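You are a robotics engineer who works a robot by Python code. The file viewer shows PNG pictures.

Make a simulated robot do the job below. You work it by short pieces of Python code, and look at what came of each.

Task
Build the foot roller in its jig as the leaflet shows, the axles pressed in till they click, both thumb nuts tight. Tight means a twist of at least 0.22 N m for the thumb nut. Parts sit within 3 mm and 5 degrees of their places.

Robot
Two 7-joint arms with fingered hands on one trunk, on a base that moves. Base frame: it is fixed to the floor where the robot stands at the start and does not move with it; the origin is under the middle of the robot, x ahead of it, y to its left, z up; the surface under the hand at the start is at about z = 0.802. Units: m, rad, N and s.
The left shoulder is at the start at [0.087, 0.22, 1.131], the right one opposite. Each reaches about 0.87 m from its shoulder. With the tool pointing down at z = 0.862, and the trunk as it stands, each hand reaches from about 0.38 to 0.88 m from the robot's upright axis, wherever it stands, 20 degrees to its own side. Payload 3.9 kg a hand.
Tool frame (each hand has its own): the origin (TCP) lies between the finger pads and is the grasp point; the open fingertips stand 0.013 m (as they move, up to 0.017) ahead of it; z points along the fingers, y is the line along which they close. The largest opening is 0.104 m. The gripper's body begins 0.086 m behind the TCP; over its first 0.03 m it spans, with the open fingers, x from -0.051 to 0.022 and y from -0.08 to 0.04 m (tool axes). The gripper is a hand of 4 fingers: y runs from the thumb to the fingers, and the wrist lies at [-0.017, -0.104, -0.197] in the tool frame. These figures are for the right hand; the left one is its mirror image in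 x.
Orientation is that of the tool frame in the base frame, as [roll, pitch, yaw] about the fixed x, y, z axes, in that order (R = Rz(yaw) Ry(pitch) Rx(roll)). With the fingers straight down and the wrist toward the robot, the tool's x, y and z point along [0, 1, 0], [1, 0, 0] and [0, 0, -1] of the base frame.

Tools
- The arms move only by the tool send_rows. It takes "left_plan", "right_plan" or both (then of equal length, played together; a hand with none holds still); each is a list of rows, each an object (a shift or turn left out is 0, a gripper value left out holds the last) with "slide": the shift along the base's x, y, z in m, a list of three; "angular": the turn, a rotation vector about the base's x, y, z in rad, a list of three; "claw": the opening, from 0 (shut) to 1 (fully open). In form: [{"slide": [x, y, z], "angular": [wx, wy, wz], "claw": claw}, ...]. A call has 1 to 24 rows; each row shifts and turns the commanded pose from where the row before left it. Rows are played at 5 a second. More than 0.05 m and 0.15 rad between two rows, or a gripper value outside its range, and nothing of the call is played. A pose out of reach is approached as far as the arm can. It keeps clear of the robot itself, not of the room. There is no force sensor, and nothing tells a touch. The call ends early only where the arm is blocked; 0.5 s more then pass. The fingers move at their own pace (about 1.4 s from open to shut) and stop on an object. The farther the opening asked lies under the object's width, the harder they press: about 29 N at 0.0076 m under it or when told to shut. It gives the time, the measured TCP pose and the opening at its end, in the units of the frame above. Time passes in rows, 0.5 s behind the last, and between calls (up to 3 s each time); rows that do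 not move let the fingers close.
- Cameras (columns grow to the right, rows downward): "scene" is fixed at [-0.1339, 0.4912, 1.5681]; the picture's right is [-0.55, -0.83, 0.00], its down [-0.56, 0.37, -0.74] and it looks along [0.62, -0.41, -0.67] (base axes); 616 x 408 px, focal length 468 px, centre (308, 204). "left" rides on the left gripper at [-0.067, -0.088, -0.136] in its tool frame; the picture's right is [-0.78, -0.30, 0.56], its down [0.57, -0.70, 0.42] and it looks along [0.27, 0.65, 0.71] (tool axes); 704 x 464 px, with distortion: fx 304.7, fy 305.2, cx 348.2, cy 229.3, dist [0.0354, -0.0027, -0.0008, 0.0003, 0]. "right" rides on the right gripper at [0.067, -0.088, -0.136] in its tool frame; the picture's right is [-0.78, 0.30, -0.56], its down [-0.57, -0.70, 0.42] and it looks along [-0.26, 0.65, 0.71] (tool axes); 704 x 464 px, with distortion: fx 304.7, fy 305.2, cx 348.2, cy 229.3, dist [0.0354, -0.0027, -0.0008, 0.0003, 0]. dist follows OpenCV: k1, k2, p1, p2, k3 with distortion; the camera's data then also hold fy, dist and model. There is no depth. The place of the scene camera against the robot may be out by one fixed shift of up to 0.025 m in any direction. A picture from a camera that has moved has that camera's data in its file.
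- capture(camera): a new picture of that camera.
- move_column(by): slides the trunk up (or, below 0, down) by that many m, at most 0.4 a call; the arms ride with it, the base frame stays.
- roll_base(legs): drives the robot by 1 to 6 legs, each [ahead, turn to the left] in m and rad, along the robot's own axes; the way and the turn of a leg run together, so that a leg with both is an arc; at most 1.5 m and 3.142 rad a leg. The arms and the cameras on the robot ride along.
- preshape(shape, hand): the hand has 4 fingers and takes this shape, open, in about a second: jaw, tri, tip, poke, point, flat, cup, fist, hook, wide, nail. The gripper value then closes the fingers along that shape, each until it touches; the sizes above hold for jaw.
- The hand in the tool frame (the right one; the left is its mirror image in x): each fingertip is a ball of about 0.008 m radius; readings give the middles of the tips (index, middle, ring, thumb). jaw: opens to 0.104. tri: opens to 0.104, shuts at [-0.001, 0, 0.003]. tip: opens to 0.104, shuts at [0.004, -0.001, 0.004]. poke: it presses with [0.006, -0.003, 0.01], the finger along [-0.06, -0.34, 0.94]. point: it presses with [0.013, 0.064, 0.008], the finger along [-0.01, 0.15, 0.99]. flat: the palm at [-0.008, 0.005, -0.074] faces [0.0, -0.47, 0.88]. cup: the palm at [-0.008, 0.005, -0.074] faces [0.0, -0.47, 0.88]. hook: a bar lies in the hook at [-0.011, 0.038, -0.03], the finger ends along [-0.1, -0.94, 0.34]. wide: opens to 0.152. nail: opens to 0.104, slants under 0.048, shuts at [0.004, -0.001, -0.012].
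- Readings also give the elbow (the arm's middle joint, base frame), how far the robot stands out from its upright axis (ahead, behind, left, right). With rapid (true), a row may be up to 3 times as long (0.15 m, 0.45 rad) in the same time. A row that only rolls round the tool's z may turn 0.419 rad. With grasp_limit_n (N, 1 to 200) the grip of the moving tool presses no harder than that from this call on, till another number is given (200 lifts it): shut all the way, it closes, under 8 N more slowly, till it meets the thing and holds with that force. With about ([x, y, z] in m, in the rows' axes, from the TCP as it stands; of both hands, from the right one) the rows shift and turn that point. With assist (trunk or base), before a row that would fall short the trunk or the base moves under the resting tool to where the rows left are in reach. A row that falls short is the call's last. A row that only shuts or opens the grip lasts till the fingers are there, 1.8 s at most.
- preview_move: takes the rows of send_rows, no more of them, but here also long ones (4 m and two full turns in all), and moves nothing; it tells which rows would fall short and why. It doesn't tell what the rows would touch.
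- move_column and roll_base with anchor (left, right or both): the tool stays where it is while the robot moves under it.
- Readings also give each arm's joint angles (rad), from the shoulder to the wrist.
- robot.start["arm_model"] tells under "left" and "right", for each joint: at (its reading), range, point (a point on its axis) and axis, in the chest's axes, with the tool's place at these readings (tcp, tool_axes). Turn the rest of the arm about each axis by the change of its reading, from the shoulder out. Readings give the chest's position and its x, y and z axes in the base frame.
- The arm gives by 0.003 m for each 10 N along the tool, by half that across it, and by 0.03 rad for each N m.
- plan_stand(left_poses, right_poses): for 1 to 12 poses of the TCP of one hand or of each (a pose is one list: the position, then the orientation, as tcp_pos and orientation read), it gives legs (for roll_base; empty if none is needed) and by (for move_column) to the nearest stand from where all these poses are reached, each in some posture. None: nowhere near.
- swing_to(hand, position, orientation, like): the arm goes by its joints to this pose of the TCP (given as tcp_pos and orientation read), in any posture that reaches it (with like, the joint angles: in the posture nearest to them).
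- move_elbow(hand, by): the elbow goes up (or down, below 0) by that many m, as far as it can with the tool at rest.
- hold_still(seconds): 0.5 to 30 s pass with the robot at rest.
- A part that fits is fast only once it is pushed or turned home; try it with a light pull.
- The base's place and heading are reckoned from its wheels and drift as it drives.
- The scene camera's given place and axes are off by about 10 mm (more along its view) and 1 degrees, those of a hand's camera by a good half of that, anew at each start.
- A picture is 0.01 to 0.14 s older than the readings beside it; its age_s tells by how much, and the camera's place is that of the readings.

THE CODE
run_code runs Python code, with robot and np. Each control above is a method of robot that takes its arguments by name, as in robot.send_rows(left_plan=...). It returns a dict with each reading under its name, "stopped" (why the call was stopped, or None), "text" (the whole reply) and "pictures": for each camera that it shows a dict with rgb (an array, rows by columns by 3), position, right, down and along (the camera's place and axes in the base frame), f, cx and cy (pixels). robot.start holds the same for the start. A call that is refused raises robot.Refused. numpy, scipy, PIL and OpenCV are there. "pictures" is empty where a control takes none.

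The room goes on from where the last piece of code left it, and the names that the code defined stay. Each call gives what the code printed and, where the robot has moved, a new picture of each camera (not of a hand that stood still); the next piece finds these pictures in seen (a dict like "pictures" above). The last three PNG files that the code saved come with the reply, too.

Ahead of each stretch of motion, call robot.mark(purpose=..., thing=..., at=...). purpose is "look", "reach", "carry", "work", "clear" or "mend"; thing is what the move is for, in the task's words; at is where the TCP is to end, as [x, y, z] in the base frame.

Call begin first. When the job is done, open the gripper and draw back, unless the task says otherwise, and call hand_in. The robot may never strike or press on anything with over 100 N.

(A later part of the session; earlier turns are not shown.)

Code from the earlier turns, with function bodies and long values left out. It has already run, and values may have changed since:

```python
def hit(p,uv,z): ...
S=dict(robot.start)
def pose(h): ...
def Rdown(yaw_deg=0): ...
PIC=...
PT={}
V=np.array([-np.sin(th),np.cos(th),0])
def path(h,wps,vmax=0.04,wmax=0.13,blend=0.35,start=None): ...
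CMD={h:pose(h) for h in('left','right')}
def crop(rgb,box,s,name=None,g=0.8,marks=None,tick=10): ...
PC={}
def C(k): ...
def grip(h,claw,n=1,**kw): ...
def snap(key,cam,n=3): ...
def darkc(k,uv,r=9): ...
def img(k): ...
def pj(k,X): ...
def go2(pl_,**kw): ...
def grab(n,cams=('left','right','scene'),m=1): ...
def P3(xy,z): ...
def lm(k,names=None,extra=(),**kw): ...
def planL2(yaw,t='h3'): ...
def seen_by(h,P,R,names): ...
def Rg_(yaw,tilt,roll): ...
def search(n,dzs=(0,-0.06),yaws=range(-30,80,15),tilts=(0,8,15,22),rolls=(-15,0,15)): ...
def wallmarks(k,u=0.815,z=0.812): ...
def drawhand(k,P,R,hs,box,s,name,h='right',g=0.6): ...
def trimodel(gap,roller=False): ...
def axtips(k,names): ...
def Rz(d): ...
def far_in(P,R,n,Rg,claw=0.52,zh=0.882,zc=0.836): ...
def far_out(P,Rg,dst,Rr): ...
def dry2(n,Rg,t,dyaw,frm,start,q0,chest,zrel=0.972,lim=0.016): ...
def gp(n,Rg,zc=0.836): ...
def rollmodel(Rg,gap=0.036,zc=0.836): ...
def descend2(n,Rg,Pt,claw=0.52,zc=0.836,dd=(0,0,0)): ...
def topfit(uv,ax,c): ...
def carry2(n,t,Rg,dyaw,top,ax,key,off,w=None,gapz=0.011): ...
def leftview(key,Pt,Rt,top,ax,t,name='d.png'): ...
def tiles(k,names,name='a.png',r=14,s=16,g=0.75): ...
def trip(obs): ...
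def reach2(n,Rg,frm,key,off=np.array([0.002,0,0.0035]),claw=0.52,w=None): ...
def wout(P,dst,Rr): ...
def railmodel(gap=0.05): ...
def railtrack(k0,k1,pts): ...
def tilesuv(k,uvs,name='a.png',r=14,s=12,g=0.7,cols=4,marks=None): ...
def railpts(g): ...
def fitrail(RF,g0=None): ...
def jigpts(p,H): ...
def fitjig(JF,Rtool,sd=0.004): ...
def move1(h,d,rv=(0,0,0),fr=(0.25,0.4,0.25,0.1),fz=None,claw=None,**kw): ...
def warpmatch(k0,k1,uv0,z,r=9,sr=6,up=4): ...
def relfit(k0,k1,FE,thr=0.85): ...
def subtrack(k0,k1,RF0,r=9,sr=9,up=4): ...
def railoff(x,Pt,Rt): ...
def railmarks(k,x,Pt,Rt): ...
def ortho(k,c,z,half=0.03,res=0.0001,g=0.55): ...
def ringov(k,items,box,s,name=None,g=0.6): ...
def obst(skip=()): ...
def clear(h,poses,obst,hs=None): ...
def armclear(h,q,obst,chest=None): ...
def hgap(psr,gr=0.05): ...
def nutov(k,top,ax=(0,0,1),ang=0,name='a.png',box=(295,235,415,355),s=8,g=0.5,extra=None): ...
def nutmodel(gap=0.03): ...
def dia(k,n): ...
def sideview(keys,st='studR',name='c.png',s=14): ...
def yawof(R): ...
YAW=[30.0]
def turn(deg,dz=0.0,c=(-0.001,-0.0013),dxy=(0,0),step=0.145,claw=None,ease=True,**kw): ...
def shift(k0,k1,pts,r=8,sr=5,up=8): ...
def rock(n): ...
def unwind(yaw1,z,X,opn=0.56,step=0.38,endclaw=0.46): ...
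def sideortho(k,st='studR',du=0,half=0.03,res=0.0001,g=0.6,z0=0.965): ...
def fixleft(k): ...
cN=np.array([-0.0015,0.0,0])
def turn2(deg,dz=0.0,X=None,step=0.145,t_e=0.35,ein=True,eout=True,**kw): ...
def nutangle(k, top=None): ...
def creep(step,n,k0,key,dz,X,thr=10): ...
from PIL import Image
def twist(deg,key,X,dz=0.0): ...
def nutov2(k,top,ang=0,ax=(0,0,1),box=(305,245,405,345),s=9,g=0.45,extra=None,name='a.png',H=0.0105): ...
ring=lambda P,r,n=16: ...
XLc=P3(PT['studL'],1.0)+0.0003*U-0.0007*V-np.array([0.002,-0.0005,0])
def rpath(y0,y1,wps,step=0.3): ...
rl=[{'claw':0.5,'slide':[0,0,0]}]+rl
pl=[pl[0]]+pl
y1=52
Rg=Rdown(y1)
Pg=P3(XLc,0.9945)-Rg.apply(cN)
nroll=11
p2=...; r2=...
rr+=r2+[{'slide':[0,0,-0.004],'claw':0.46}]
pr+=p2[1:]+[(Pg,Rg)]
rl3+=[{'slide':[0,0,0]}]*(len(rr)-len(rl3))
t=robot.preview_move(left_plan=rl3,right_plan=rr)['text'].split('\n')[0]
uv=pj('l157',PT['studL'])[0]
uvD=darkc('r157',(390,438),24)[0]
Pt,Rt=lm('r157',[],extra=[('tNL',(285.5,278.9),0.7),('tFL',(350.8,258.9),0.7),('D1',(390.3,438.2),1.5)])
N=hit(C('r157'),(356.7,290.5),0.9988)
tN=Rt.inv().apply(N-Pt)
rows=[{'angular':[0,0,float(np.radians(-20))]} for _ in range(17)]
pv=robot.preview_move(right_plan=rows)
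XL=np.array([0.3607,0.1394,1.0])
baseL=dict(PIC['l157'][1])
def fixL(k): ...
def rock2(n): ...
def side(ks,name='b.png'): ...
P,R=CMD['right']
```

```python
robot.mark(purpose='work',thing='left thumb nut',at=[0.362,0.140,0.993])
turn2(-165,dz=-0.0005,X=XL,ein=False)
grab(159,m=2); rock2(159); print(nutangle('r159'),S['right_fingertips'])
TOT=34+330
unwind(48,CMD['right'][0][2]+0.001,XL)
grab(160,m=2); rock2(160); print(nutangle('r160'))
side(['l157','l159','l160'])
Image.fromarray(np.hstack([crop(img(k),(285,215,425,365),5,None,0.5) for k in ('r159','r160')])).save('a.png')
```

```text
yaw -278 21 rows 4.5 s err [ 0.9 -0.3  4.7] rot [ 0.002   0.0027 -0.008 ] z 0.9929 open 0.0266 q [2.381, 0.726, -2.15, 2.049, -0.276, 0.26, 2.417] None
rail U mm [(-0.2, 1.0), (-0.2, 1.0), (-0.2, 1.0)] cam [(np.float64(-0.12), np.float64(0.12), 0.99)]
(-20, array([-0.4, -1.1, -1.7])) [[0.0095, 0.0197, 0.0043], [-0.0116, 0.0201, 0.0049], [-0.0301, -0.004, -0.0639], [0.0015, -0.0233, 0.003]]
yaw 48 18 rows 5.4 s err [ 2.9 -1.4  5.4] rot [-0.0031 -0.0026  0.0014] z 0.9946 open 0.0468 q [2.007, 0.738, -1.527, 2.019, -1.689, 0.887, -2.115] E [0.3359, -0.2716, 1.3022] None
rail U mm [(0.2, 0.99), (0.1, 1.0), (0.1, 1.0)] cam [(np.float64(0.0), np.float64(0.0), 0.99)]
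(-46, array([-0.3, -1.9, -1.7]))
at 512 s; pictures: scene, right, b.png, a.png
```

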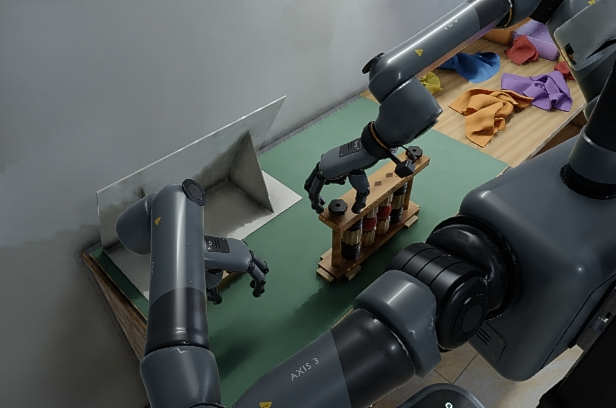

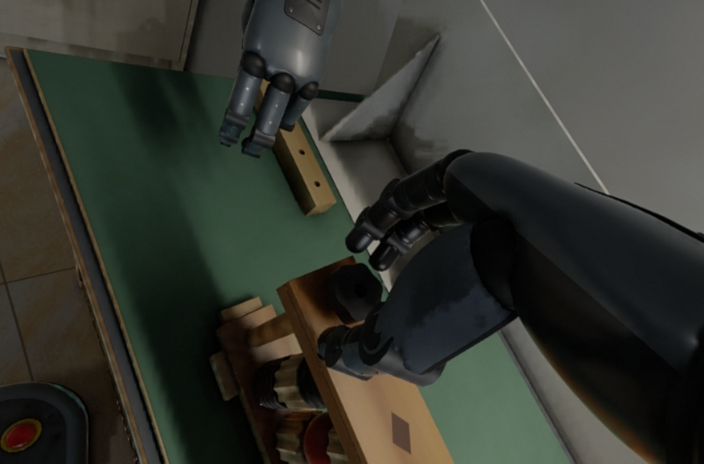

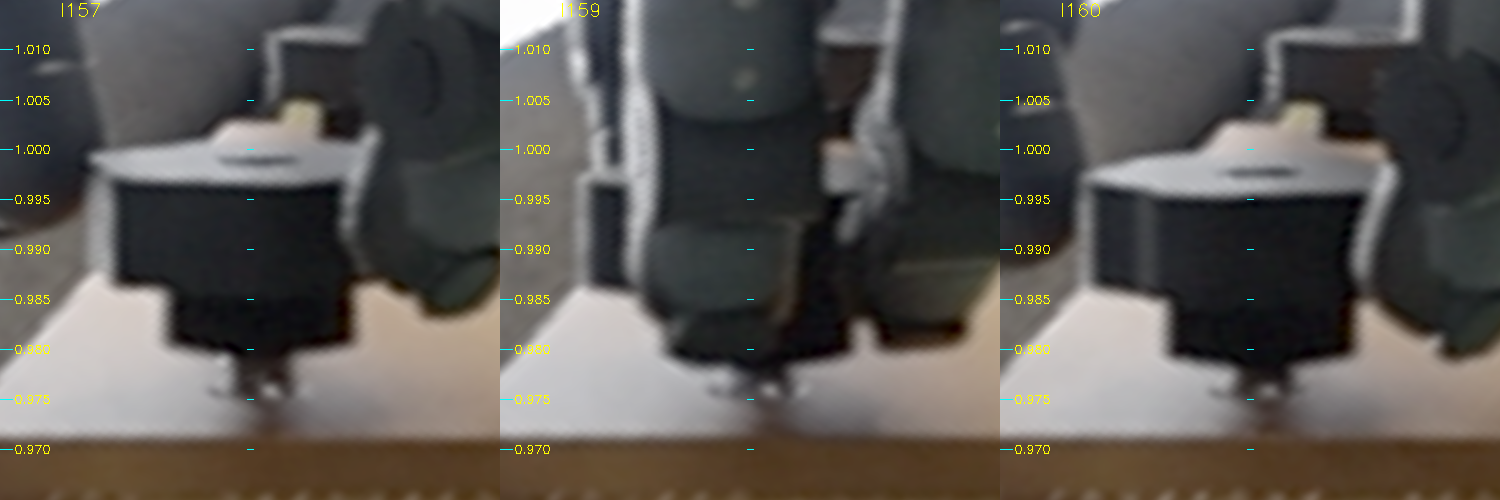

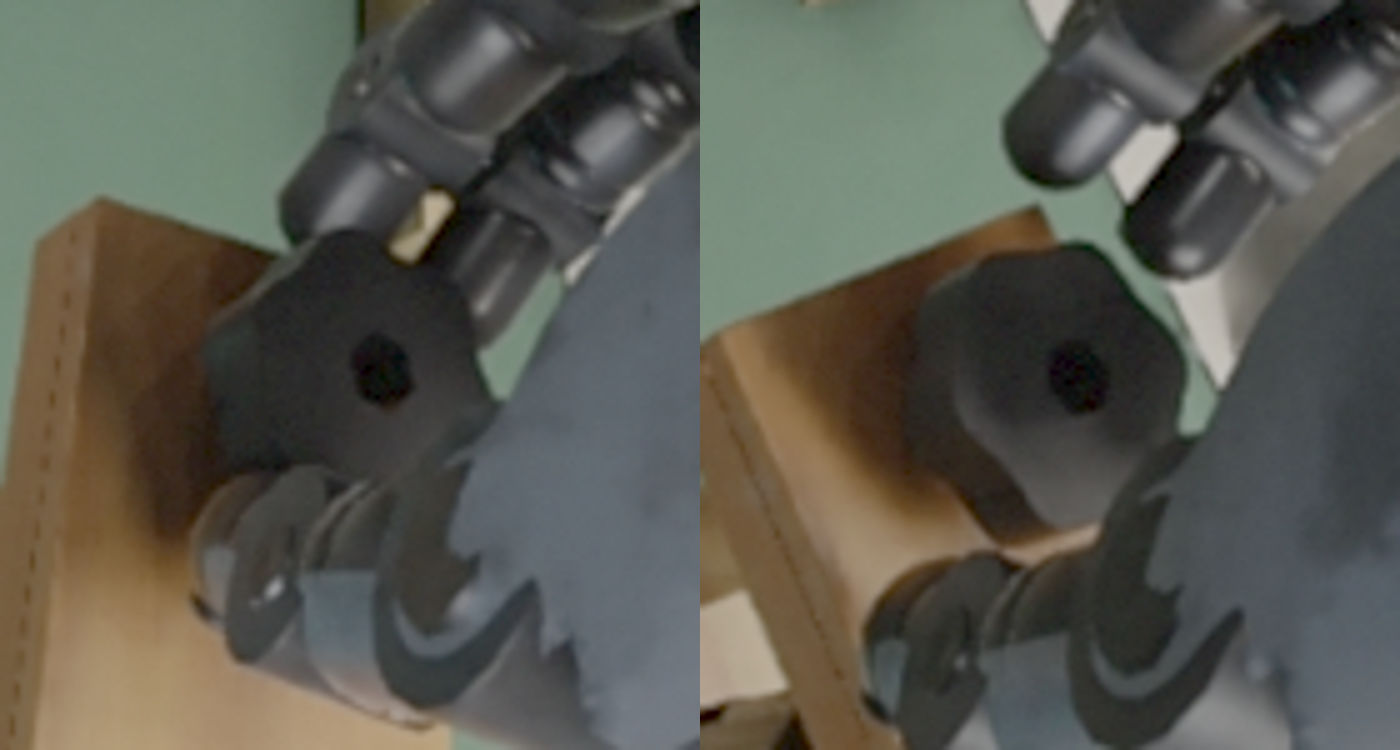

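```python
def railU(n):
    k='l%d'%n; fixL(k); b=shift('l157',k,[(226,82),(189,131)],r=6)
    return float(np.mean([np.array(x[:2])@np.array([-0.59,0.81])/1.2 for x in b]))
def stroke(n,y1,yend=-278,dzs=(-0.001,-0.0005),up=0.0007):
    global TOT
    robot.mark(purpose='work',thing='left thumb nut',at=[0.362,0.140,round(CMD['right'][0][2]+0.003,3)])
    grip('right',0.0,grasp_limit_n=10)
    snap('r%d_0'%n,'right',1); a0=nutangle('r%d_0'%n); print(a0)
    tot=yend-YAW[0]
    for i in (0,1):
        turn2(tot/2,dz=dzs[i],X=XL,ein=(i==0),eout=(i==1)); TOT-=tot/2
        grab(n+i,('left','right'),m=2); u=railU(n+i); a=nutangle('r%d'%(n+i)); print('  rail',round(u,1),a,S['right_fingertips'])
        if abs(u)>3: raise RuntimeError('rock')
    unwind(y1,CMD['right'][0][2]+up,XL)
    grab(n+2,('left','right'),m=2); print('  rail',round(railU(n+2),1),nutangle('r%d'%(n+2)),'TOT',TOT)
stroke(161,48)
stroke(164,48)
side(['l160','l163','l166'])
Image.fromarray(np.hstack([crop(img(k),(285,215,425,365),3,None,0.5) for k in ('r161','r162','r164','r165')])).save('a.png')
```

```text
opening 0.0271 tips [[0.0089, 0.0212, 0.0037], [-0.0108, 0.0209, 0.0041], [-0.0298, -0.0075, -0.0561], [0.0004, -0.0219, 0.002]] err [ 3.1 -1.8  5. ] None 513.0
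(-48, array([ 0.1, -1.6, -1.7]))
yaw -115 21 rows 4.7 s err [ 1.8 -0.3  6.1] rot [-0.0027 -0.002  -0.0047] z 0.9943 open 0.0256 q [2.115, 0.089, -1.752, 1.117, -0.792, 1.913, 0.131] None
  rail -0.2 (-46, array([-0.1, -1.8, -1.7])) [[0.0083, 0.0205, 0.0041], [-0.0107, 0.0205, 0.0043], [-0.0301, -0.0041, -0.0645], [-0.0007, -0.0226, 0.0027]]
yaw -278 21 rows 4.5 s err [ 2.  -0.7  6.4] rot [-0.     0.004 -0.002] z 0.9941 open 0.0256 q [2.389, 0.719, -2.159, 2.053, -0.243, 0.26, 2.386] None
  rail 0.1 (-46, array([ 0.4, -2.4, -1.7])) [[0.0083, 0.0205, 0.0041], [-0.0107, 0.0205, 0.0043], [-0.0301, -0.0041, -0.0645], [-0.0001, -0.0231, 0.0032]]
yaw 48 18 rows 5.3 s err [ 2.1 -1.   8.7] rot [-0.0012  0.0011 -0.0006] z 0.9971 open 0.0478 q [2.009, 0.74, -1.527, 2.014, -1.681, 0.885, -2.121] E [0.3373, -0.2712, 1.3009] None
  rail -0.3 (-10, array([ 1.6, -3.8, -1.7])) TOT 690.0
opening 0.0278 tips [[0.0088, 0.0196, 0.0043], [-0.0104, 0.0199, 0.0042], [-0.0299, -0.0071, -0.055], [-0.0002, -0.024, 0.0032]] err [ 2.4 -1.3  8.6] None 528.8
(-10, array([ 1.6, -4.1, -1.7]))
yaw -115 21 rows 4.6 s err [ 3.3 -0.8  8.3] rot [ 0.0006 -0.0025 -0.0027] z 0.9957 open 0.0261 q [2.098, 0.091, -1.733, 1.115, -0.817, 1.922, 0.14] None
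  rail 0.6 (-10, array([ 1.1, -3.5, -1.7])) [[0.0088, 0.0196, 0.0043], [-0.0104, 0.0199, 0.0042], [-0.0297, -0.0047, -0.0628], [0.0001, -0.0232, 0.002]]
yaw -278 21 rows 4.5 s err [1.9 0.2 8.9] rot [ 0.003   0.0026 -0.007 ] z 0.9958 open 0.0257 q [2.363, 0.733, -2.135, 2.042, -0.33, 0.269, 2.464] None
  rail -0.3 (-10, array([ 1.8, -4.2, -1.7])) [[0.0088, 0.0196, 0.0043], [-0.0111, 0.0188, 0.0047], [-0.0306, -0.0036, -0.0654], [0.0017, -0.0233, 0.0029]]
yaw 48 18 rows 5.2 s err [ 2.2 -0.3 11. ] rot [-0.     -0.0054 -0.0035] z 0.9986 open 0.0461 q [1.983, 0.738, -1.499, 2.018, -1.703, 0.911, -2.114] E [0.3397, -0.2764, 1.2959] None
  rail 0.1 (-38, array([ 2.3, -5.6, -1.7])) TOT 1016.0
at 543 s; pictures: scene, b.png, a.png
```

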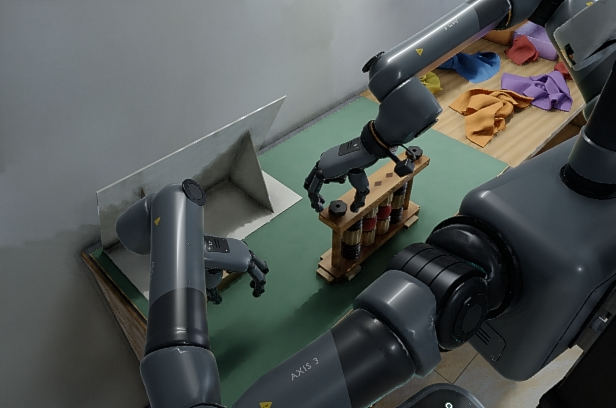

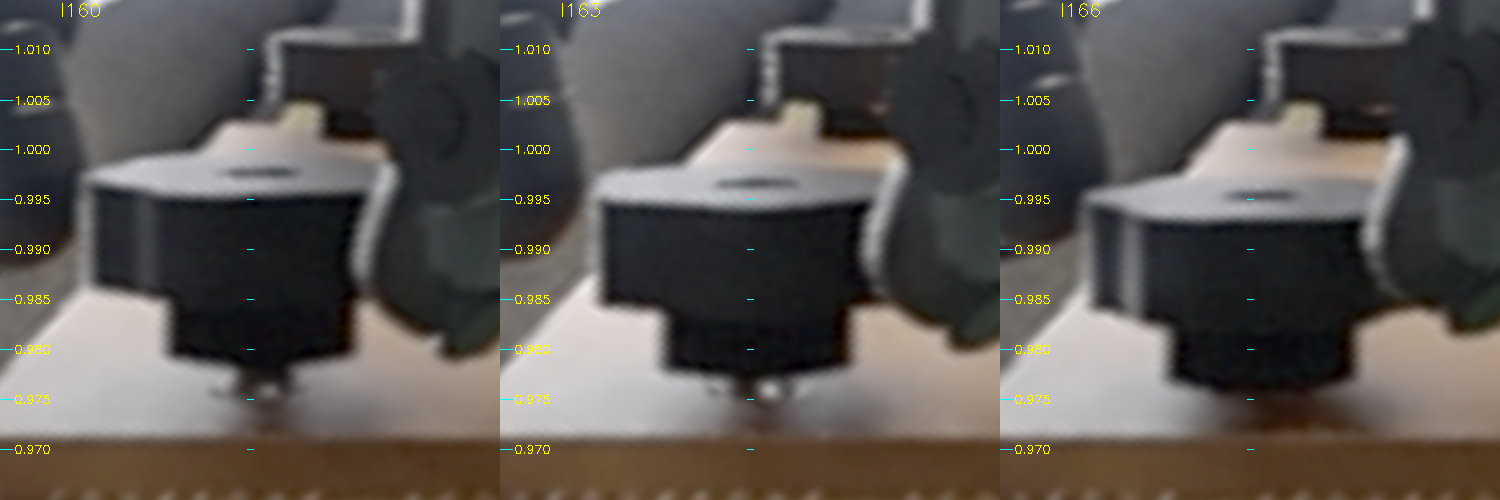

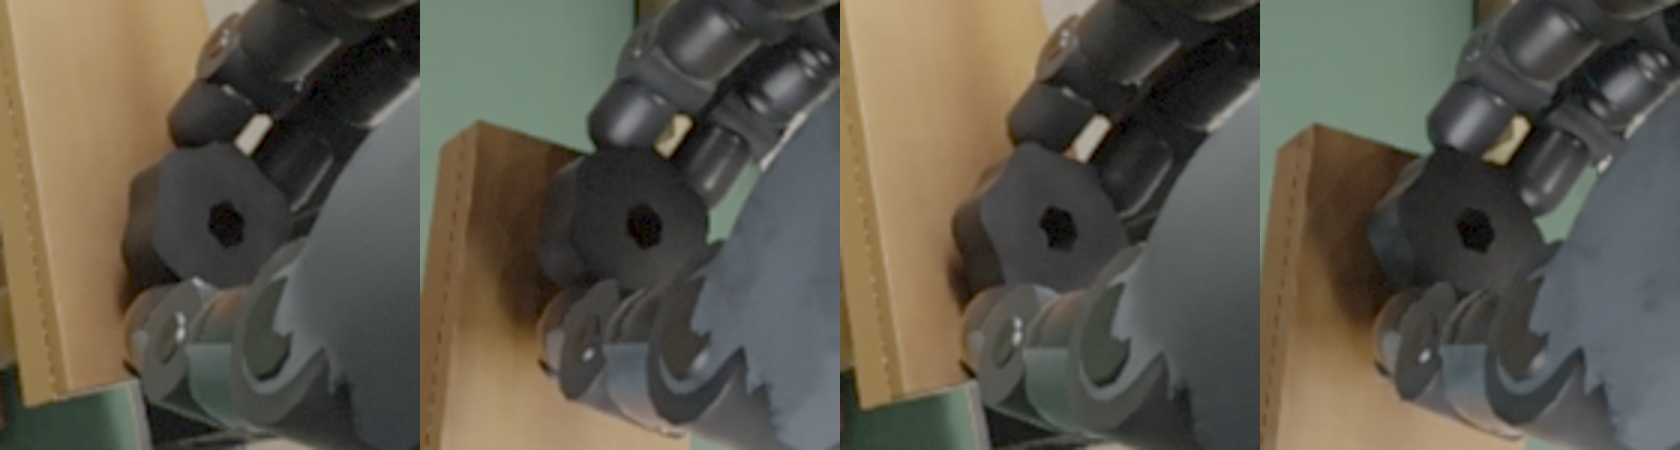

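```python
robot.mark(purpose='work',thing='left thumb nut',at=[0.362,0.140,0.993])
move1('right',[0,0,-0.0052],fr=(0.6,0.4))
grip('right',0.0,grasp_limit_n=10)
snap('r167_0','right',1); print(nutangle('r167_0'))
turn2(-163,dz=-0.0007,X=XL,eout=False); TOT+=163
grab(167,('left','right'),m=2); print(railU(167),nutangle('r167'),S['right_fingertips'])
turn2(-125,dz=-0.0004,X=XL,ein=False,eout=False); TOT+=125
grab(168,('left','right'),m=2); print(railU(168),nutangle('r168'),S['right_fingertips'])
side(['l166','l167','l168'])
Image.fromarray(np.hstack([crop(img(k),(285,215,425,365),3,None,0.5) for k in ('r167_0','r167','r168')])).save('a.png')
```

```text
err mm [ 0.9 -0.3  9.7] rot [ 0.0002  0.0011 -0.0086] pos [0.3605 0.1401 0.9921] open 0.0475 None 543.9
opening 0.0276 tips [[0.0095, 0.0202, 0.0041], [-0.0108, 0.0204, 0.0034], [-0.0301, -0.0071, -0.0587], [-0.0004, -0.0233, 0.0028]] err [ 0.9 -0.2  9.5] None 545.6
(-32, array([-0.7, -1.5, -1.7]))
yaw -115 21 rows 4.7 s err [ 2.2 -0.4 10.2] rot [-0.0006  0.0025 -0.0007] z 0.9919 open 0.0255 q [2.119, 0.086, -1.77, 1.117, -0.784, 1.901, 0.117] None
0.6053333333333334 (-40, array([-0.5, -1.6, -1.7])) [[0.0095, 0.0202, 0.0041], [-0.0108, 0.0204, 0.0034], [-0.0307, -0.0046, -0.0648], [-0.0004, -0.0233, 0.0028]]
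yaw -240 16 rows 3.6 s err [ 1.6  0.  10.2] rot [0.0005 0.0003 0.001 ] z 0.9915 open 0.0231 q [2.07, 0.682, -1.922, 1.778, -0.304, 0.756, 1.803] None
0.3965 (-38, array([ 0.2, -2.3, -1.7])) [[0.0096, 0.0202, 0.005], [-0.0108, 0.0204, 0.0034], [-0.0307, -0.0046, -0.0648], [-0.0004, -0.0233, 0.0028]]
at 554 s; pictures: scene, right, b.png, a.png
```

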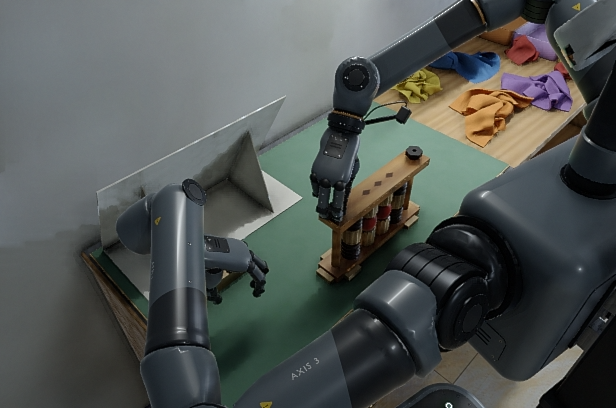

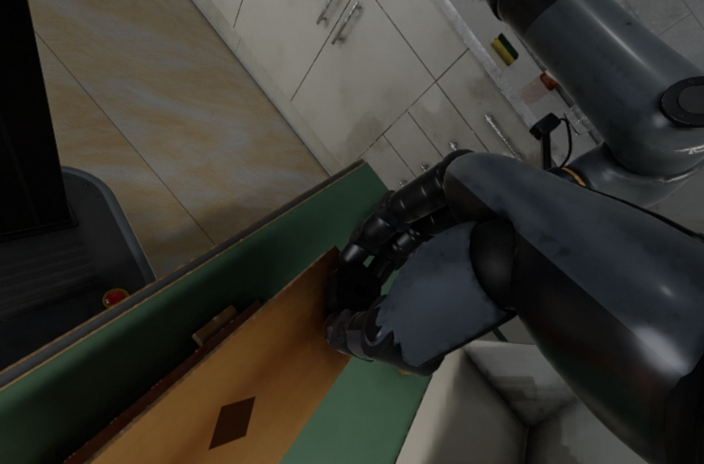

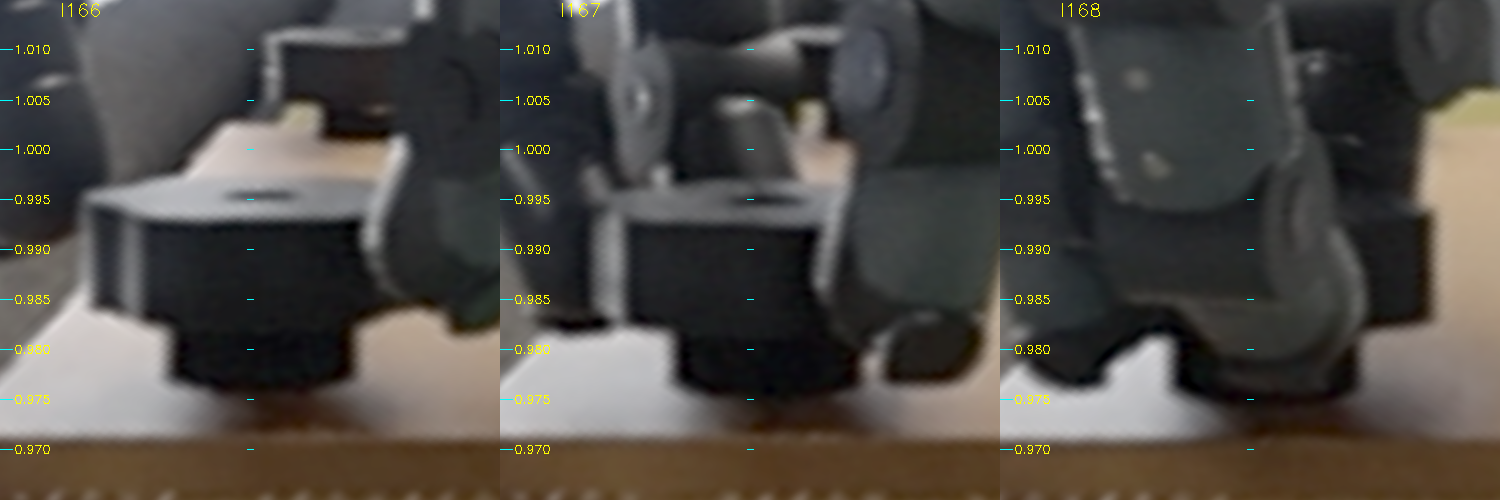

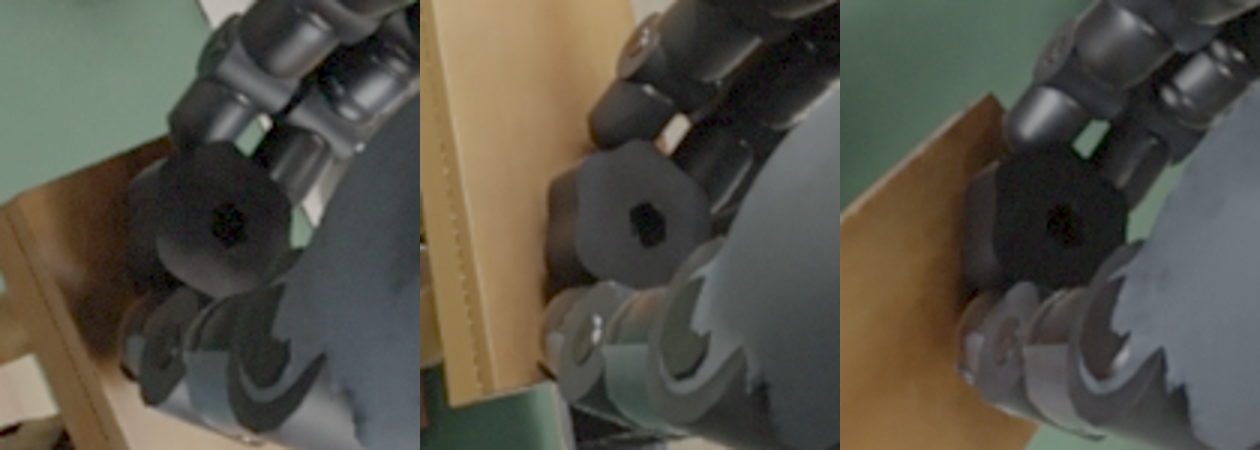

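```python
robot.mark(purpose='work',thing='left thumb nut',at=[0.362,0.140,0.992])
turn2(-38,dz=0.0,X=XL,ein=False); TOT+=38
grab(169,('left','right'),m=2); a=nutangle('r169'); print(railU(169),a,S['right_fingertips'])
assert abs(a[0]+36)<9
unwind(14,CMD['right'][0][2]-0.001,XL)
grab(170,('left','right'),m=2); print(railU(170),nutangle('r170'))
side(['l168','l169','l170'])
Image.fromarray(np.hstack([crop(img(k),(285,215,425,365),4,None,0.5) for k in ('r169','r170')])).save('a.png')
```

```text
yaw -278 6 rows 1.5 s err [ 2.8 -1.2  9.7] rot [ 0.0021  0.0037 -0.005 ] z 0.991 open 0.0231 q [2.377, 0.719, -2.159, 2.053, -0.243, 0.251, 2.382] None
0.6291666666666667 (-38, array([ 0.1, -2.2, -1.7])) [[0.0096, 0.0202, 0.005], [-0.0108, 0.0204, 0.0034], [-0.0307, -0.0046, -0.0648], [-0.0004, -0.0233, 0.0028]]
yaw 14 16 rows 4.7 s err [ 1.2 -0.2 10.6] rot [-0.0014  0.0013  0.0029] z 0.9909 open 0.0472 q [2.147, 0.548, -1.539, 1.951, -1.716, 1.23, -1.445] E [0.3264, -0.2083, 1.3262] None
0.12487500000000001 (-28, array([-0.4, -1.3, -1.7]))
at 560 s; pictures: scene, right, b.png, a.png
```

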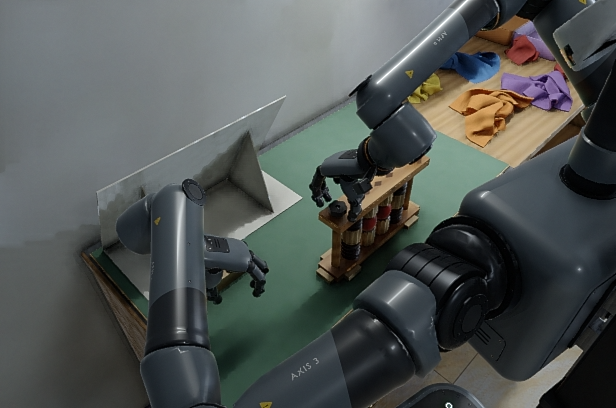

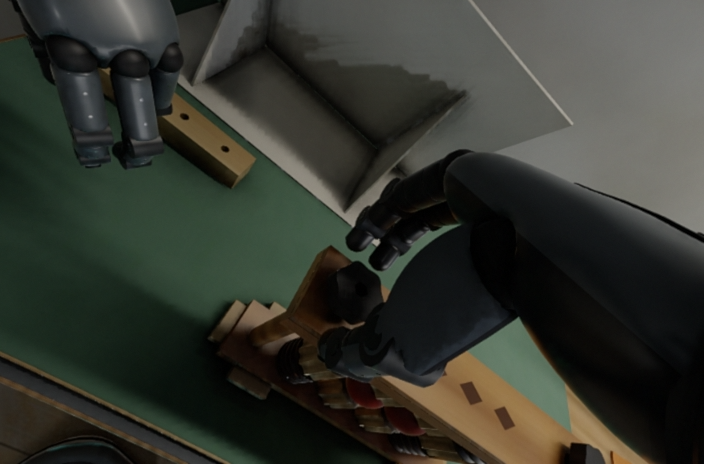

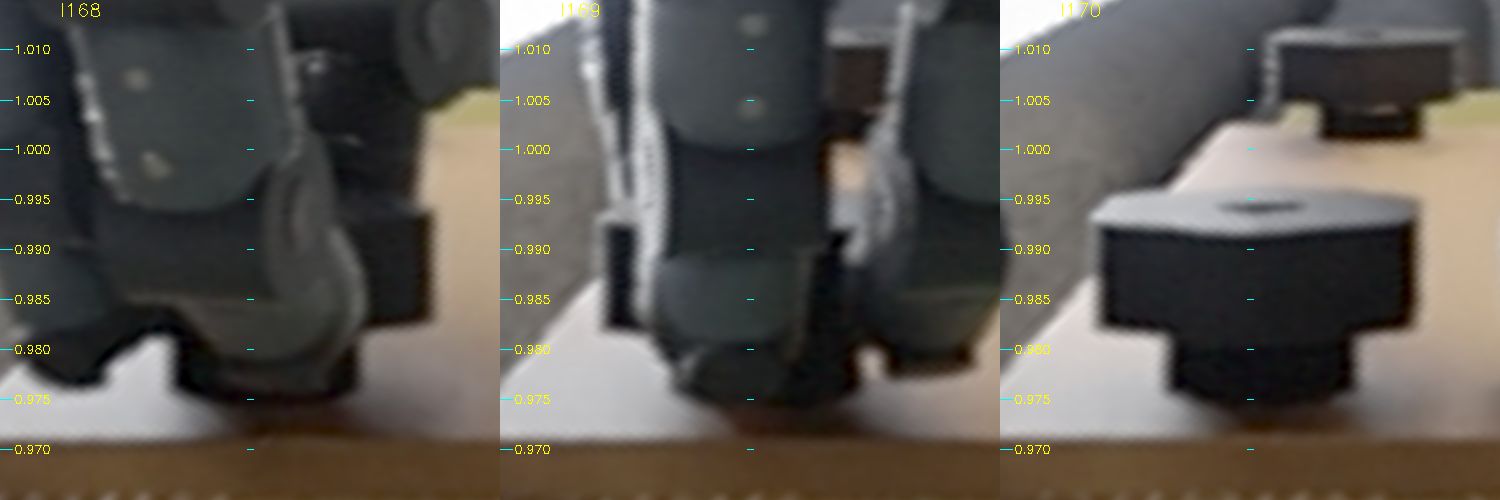

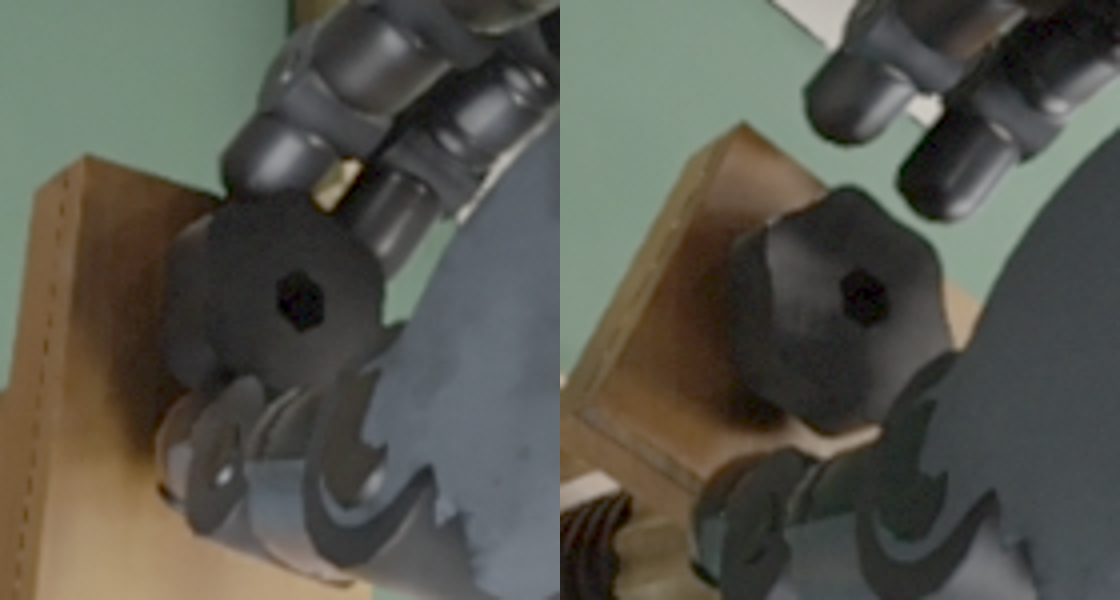

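```python
robot.mark(purpose='work',thing='left thumb nut',at=[0.362,0.140,0.991])
grip('right',0.0,grasp_limit_n=20)
WU=[]
def probe(n):
    grab(n,('left','right'),m=2); a=nutangle('r%d'%n); rv=(pose('right')[1]*CMD['right'][1].inv()).as_rotvec(); u=railU(n)
    tips=np.round(np.array(S['right_fingertips'])[[0,1,3]]*1000,1)
    print('  >>',n,'yaw',YAW[0],'angle',a,'windup',round(rv[2]*1000,1),'rail',round(u,1),tips.tolist()); WU.append((YAW[0],a[0],rv[2],tips[2,0],u)); return a[0],rv[2],tips[2,0],u
a0,w0,t0,u0=probe(171); n=172
for st in (-36,-30,-24,-24,-24,-24,-24,-24):
    turn2(st,dz=0.0,X=XL,t_e=1.0,ein=False,eout=False); TOT-=st
    a,w,t,u=probe(n); n+=1
    if (a-a0+20)%60-20>=8 or w>0.005 or t<-2.2 or abs(u)>2.5: break
ks=['r171']+['r%d'%i for i in range(max(172,n-3),n)]
Image.fromarray(np.hstack([crop(img(k),(295,225,415,355),3,None,0.45) for k in ks])).save('a.png'); print(n,TOT)
```

```text
opening 0.0275 tips [[0.0089, 0.0203, 0.0042], [-0.0113, 0.0202, 0.004], [-0.0291, -0.0064, -0.0594], [-0.0001, -0.0218, 0.0025]] err [ 1.3 -0.3 10.1] None 561.6
  >> 171 yaw 14 angle (-32, array([-1. , -0.8, -1.7])) windup -3.1 rail 0.2 [[8.9, 20.3, 4.2], [-11.3, 20.2, 4.0], [-0.1, -21.8, 2.5]]
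yaw -22 5 rows 1.4 s err [ 1.7 -0.2 10.5] rot [ 0.0025  0.0007 -0.0038] z 0.9908 open 0.0276 q [2.21, 0.337, -1.566, 1.726, -1.525, 1.548, -0.967] None
  >> 172 yaw -22 angle (-34, array([-1.3, -1.2, -1.7])) windup -3.8 rail 0.1 [[8.9, 20.3, 4.2], [-11.3, 20.2, 4.0], [-0.1, -21.8, 2.5]]
yaw -52 4 rows 1.2 s err [ 1.9 -0.1 10.3] rot [ 0.0006  0.0018 -0.0042] z 0.9906 open 0.0263 q [2.217, 0.195, -1.62, 1.487, -1.307, 1.738, -0.635] None
  >> 173 yaw -52 angle (-28, array([-1.1, -1.3, -1.7])) windup -4.2 rail -0.2 [[8.9, 20.3, 4.2], [-10.3, 20.8, 3.7], [-0.1, -21.8, 2.5]]
yaw -76 3 rows 1.0 s err [ 1.6 -0.1  9.2] rot [-0.0028 -0.0038 -0.0044] z 0.9895 open 0.0263 q [2.197, 0.119, -1.676, 1.306, -1.114, 1.847, -0.368] None
  >> 174 yaw -76 angle (-24, array([-1.3, -0.5, -1.7])) windup -4.4 rail -0.3 [[8.9, 20.3, 4.2], [-10.3, 20.8, 3.7], [-0.8, -22.4, 2.6]]
175 1432.0
at 565 s; pictures: scene, right, a.png
```

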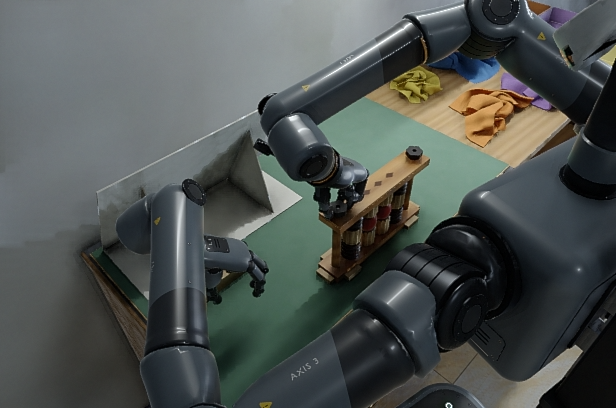

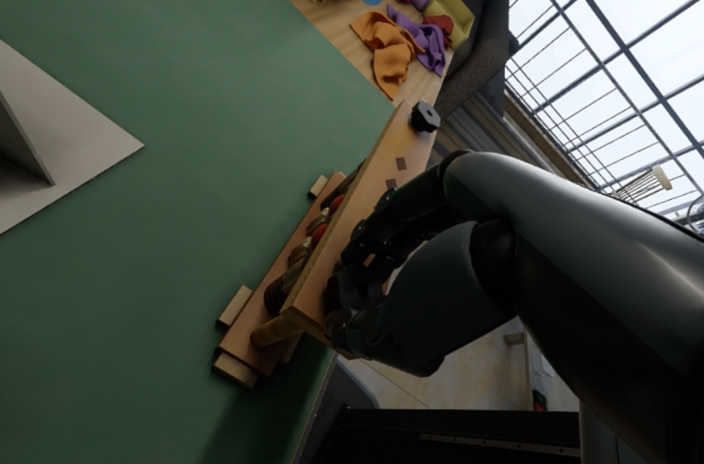

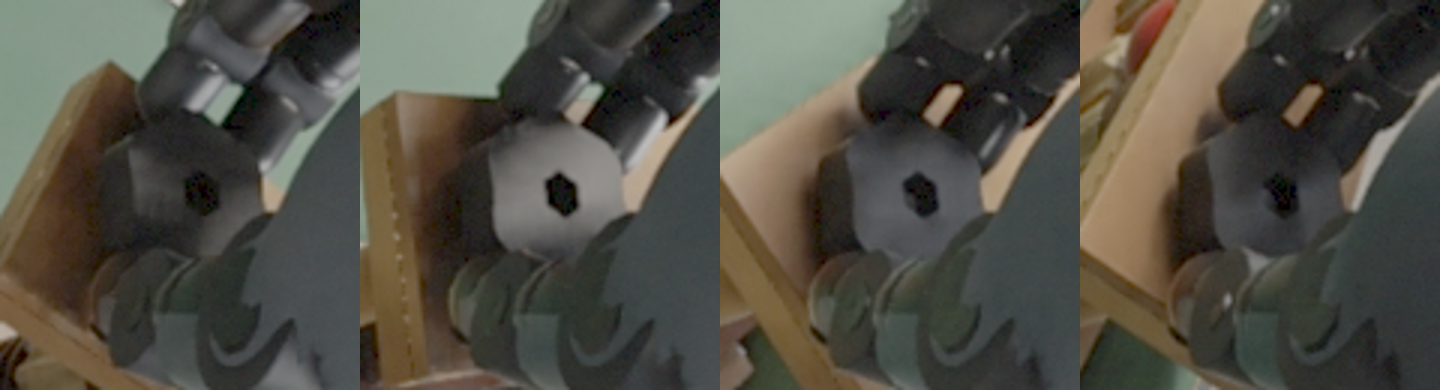

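```python
robot.mark(purpose='work',thing='left thumb nut',at=[0.362,0.140,0.991])
for st in (-18,-16,-16,-16,-16):
    turn2(st,dz=0.0,X=XL,t_e=1.0,ein=False,eout=False); TOT-=st
    a,w,t,u=probe(n); n+=1
    if (a+16)%60<15 or w>0.003 or t<-2.8 or abs(u)>2.0: break
ks=['r%d'%i for i in range(n-4,n)]
Image.fromarray(np.hstack([crop(img(k),(295,225,415,355),3,None,0.45) for k in ks])).save('a.png'); print(n,TOT)
side(['l170','l%d'%(n-1)])
```

```text
yaw -94 3 rows 0.9 s err [ 2.  -0.4  9.9] rot [-0.0025  0.0012 -0.0042] z 0.9902 open 0.0264 q [2.149, 0.089, -1.702, 1.196, -0.983, 1.906, -0.148] None
  >> 175 yaw -94 angle (-18, array([-1.9, -0.5, -1.7])) windup -4.2 rail -0.3 [[8.9, 20.3, 4.2], [-10.3, 20.8, 3.7], [-0.8, -22.4, 2.6]]
yaw -110 2 rows 0.9 s err [ 2.2 -0.5  9.7] rot [-0.0021  0.0018 -0.0019] z 0.99 open 0.0273 q [2.114, 0.08, -1.742, 1.126, -0.846, 1.915, 0.061] None
  >> 176 yaw -110 angle (-20, array([-1.8, -0.8, -1.7])) windup -1.9 rail 0.0 [[8.9, 20.3, 4.2], [-10.3, 20.8, 3.7], [0.1, -22.3, 2.5]]
yaw -126 2 rows 0.9 s err [ 2.1 -1.4  9.6] rot [-0.0053 -0.0011  0.0003] z 0.9899 open 0.0271 q [2.066, 0.098, -1.756, 1.091, -0.733, 1.901, 0.29] None
  >> 177 yaw -126 angle (-24, array([-1.8, -1.2, -1.7])) windup 0.3 rail -0.1 [[9.3, 20.4, 2.9], [-10.3, 20.8, 3.7], [-0.7, -21.7, 2.3]]
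yaw -142 2 rows 0.9 s err [ 1.9 -1.5  9.6] rot [-0.      0.0033  0.0026] z 0.9899 open 0.0258 q [2.019, 0.147, -1.758, 1.107, -0.63, 1.836, 0.525] None
  >> 178 yaw -142 angle (-22, array([-2. , -1. , -1.7])) windup 2.6 rail -0.4 [[9.3, 20.4, 2.9], [-10.3, 20.8, 3.7], [-0.7, -21.7, 2.3]]
yaw -158 2 rows 1.2 s err [ 1.9 -0.8 10.8] rot [-0.0003 -0.0019  0.0028] z 0.9911 open 0.0258 q [2.0, 0.213, -1.777, 1.161, -0.525, 1.726, 0.749] None
  >> 179 yaw -158 angle (-14, array([-1.6, -0.2, -1.7])) windup 2.8 rail -0.3 [[9.2, 19.6, 2.7], [-10.3, 20.8, 3.7], [-0.7, -21.7, 2.3]]
180 1514.0
at 570 s; pictures: scene, right, a.png, b.png
```

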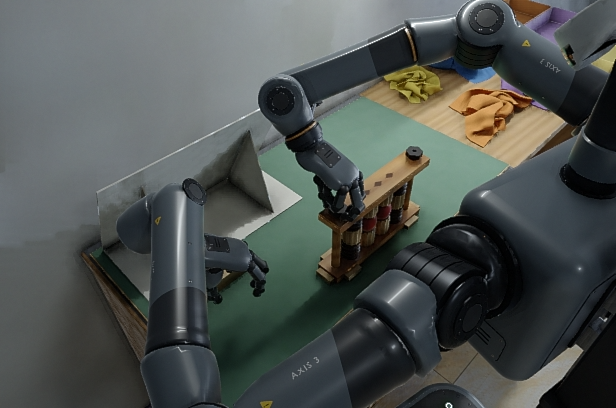

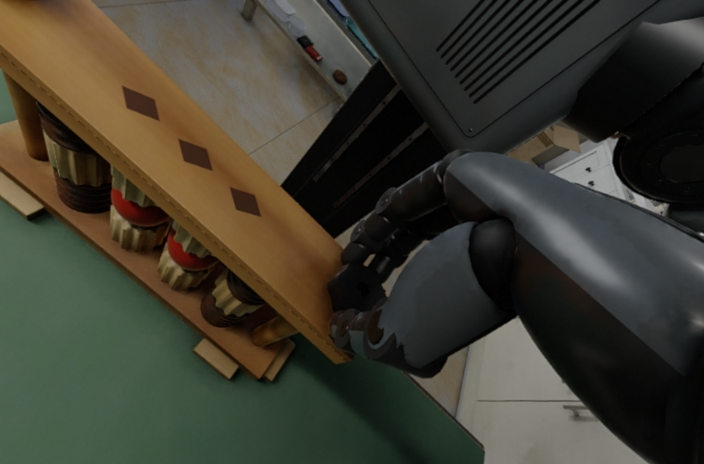

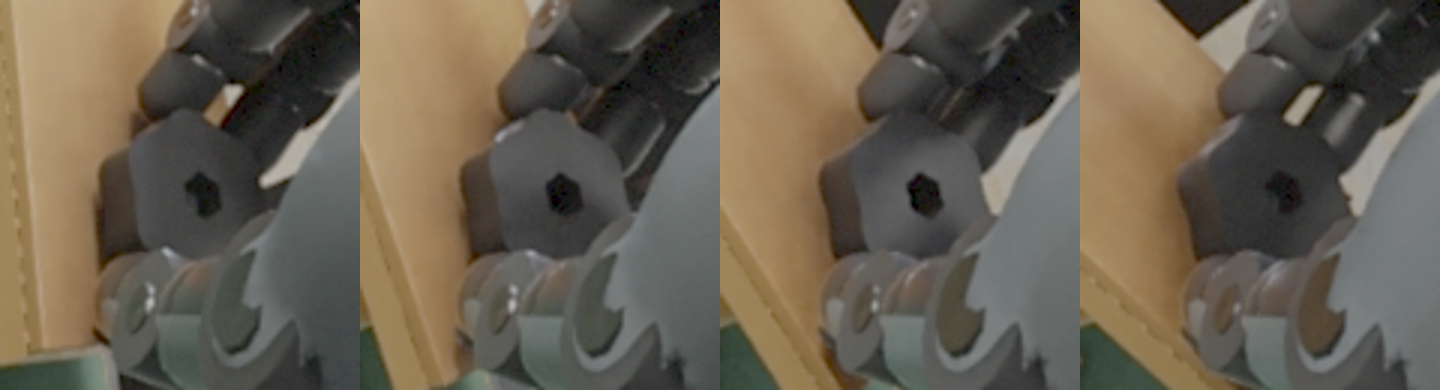

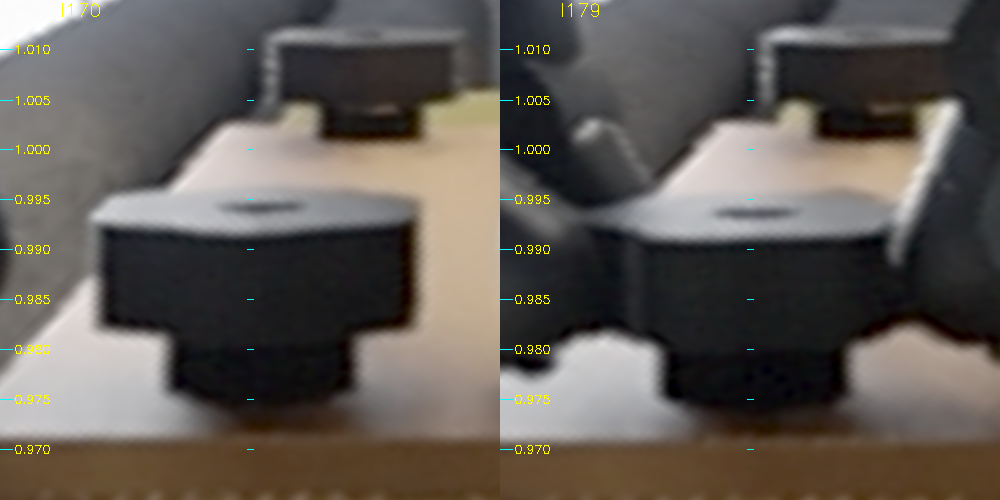

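```python
robot.mark(purpose='work',thing='left thumb nut',at=[0.362,0.140,0.991])
for st in (-12,-12):
    turn2(st,dz=0.0,X=XL,t_e=1.0,ein=False,eout=False); TOT-=st
    a,w,t,u=probe(n); n+=1
    if (a+6)%60<25 or w>0.009 or t<-3.5 or t>1.5 or abs(u)>2.0: break
ks=['r%d'%i for i in range(n-3,n)]
Image.fromarray(np.hstack([crop(img(k),(295,225,415,355),4,None,0.45) for k in ks])).save('a.png'); print(n,TOT)
side(['l%d'%i for i in range(n-3,n)])
```

```text
yaw -170 2 rows 0.7 s err [ 2.6 -1.7  9.4] rot [-0.0065  0.0025  0.0023] z 0.9897 open 0.0261 q [1.979, 0.274, -1.78, 1.22, -0.471, 1.632, 0.916] None
  >> 180 yaw -170 angle (-12, array([-2.4, -0.4, -1.7])) windup 2.3 rail -0.2 [[7.8, 19.2, 3.1], [-10.3, 20.8, 3.7], [-0.7, -21.7, 2.3]]
yaw -182 2 rows 0.7 s err [ 2.6 -2.2 10.2] rot [-0.005   0.0007  0.0107] z 0.9905 open 0.0253 q [1.963, 0.344, -1.782, 1.295, -0.431, 1.515, 1.075] None
  >> 181 yaw -182 angle (-8, array([-3.1, -0.5, -1.7])) windup 10.7 rail 0.1 [[7.7, 18.1, 3.4], [-10.3, 20.8, 3.7], [-2.5, -21.8, 1.6]]
182 1538.0
at 571 s; pictures: scene, right, a.png, b.png
```

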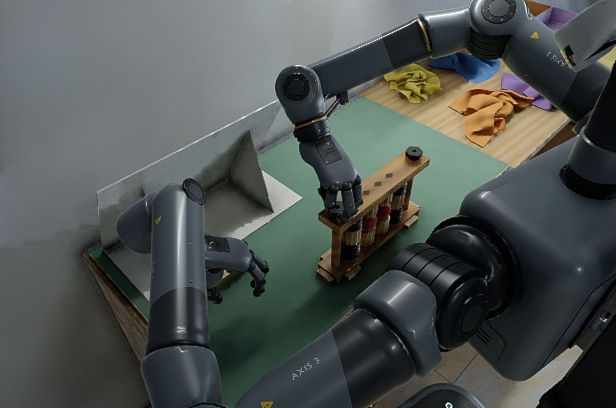

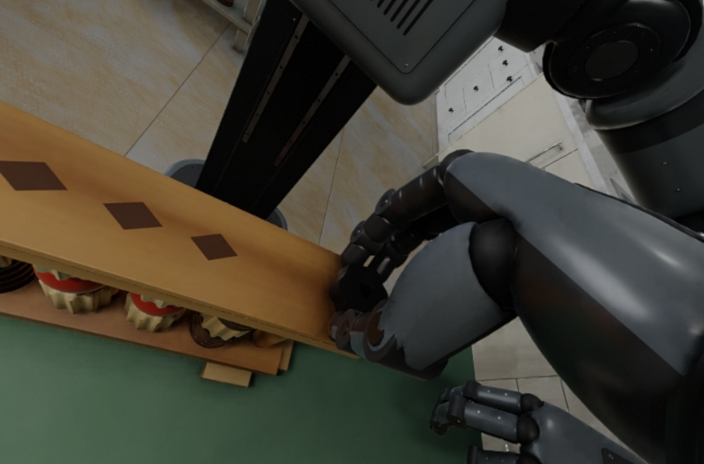

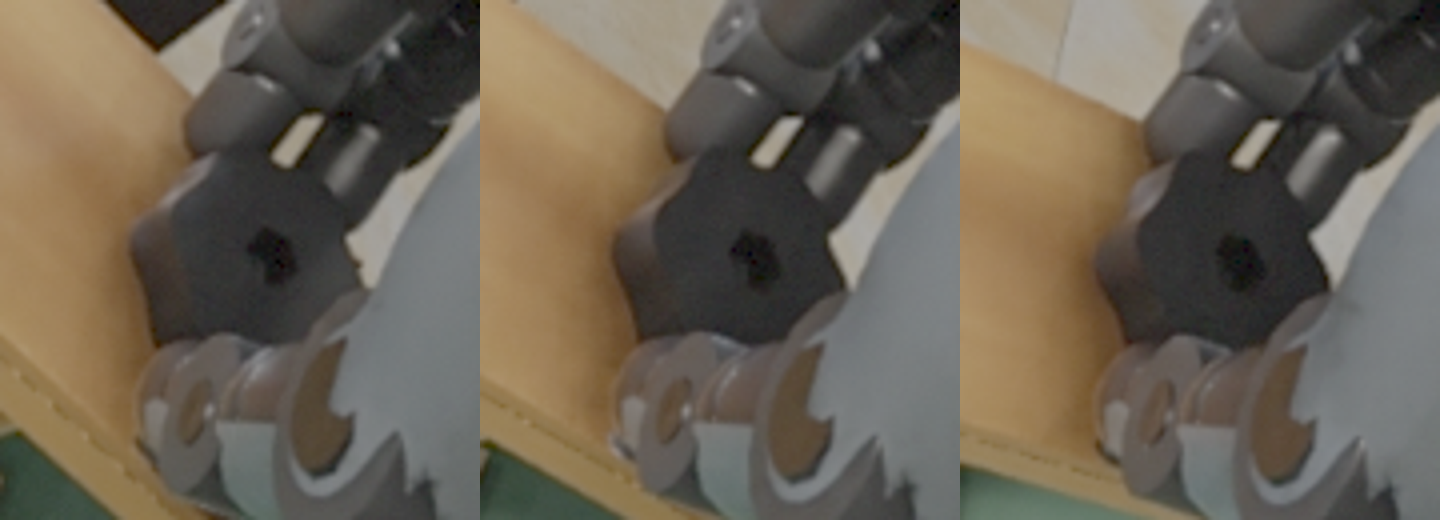

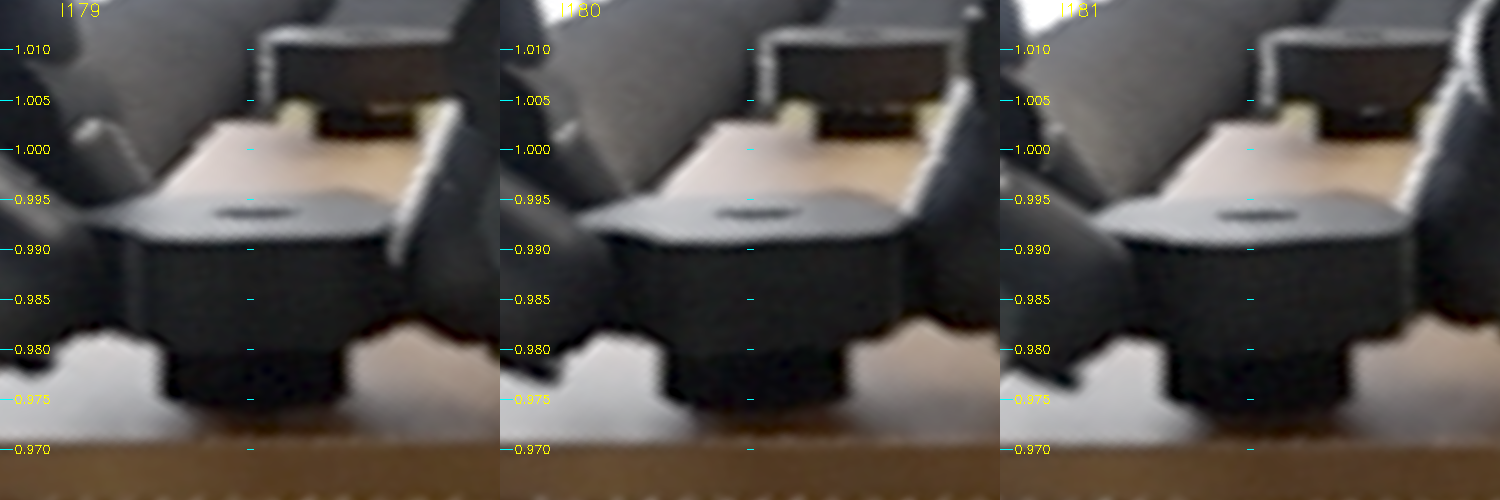

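```python
robot.mark(purpose='work',thing='left thumb nut',at=[0.362,0.140,0.991])
turn2(-8,dz=0.0,X=XL,t_e=1.0,ein=False,eout=False); TOT+=8
a,w,t,u=probe(n); n+=1
ks=['r%d'%i for i in range(n-3,n)]
Image.fromarray(np.hstack([crop(img(k),(295,225,415,355),4,None,0.45) for k in ks])).save('a.png'); print(n,TOT)
side(['l%d'%i for i in range(n-3,n)])
```

```text
yaw -190 1 rows 0.5 s err [ 1.2 -3.4  9.4] rot [0.0006 0.0035 0.0013] z 0.9897 open 0.0241 q [1.953, 0.403, -1.782, 1.365, -0.41, 1.417, 1.182] None
  >> 182 yaw -190 angle (-60, array([-5.2, -0.8, -1.7])) windup 1.3 rail 0.8 [[7.8, 15.6, 2.8], [-10.3, 20.8, 3.7], [2.5, -20.3, 1.6]]
183 1546.0
at 572 s; pictures: scene, right, a.png, b.png
```

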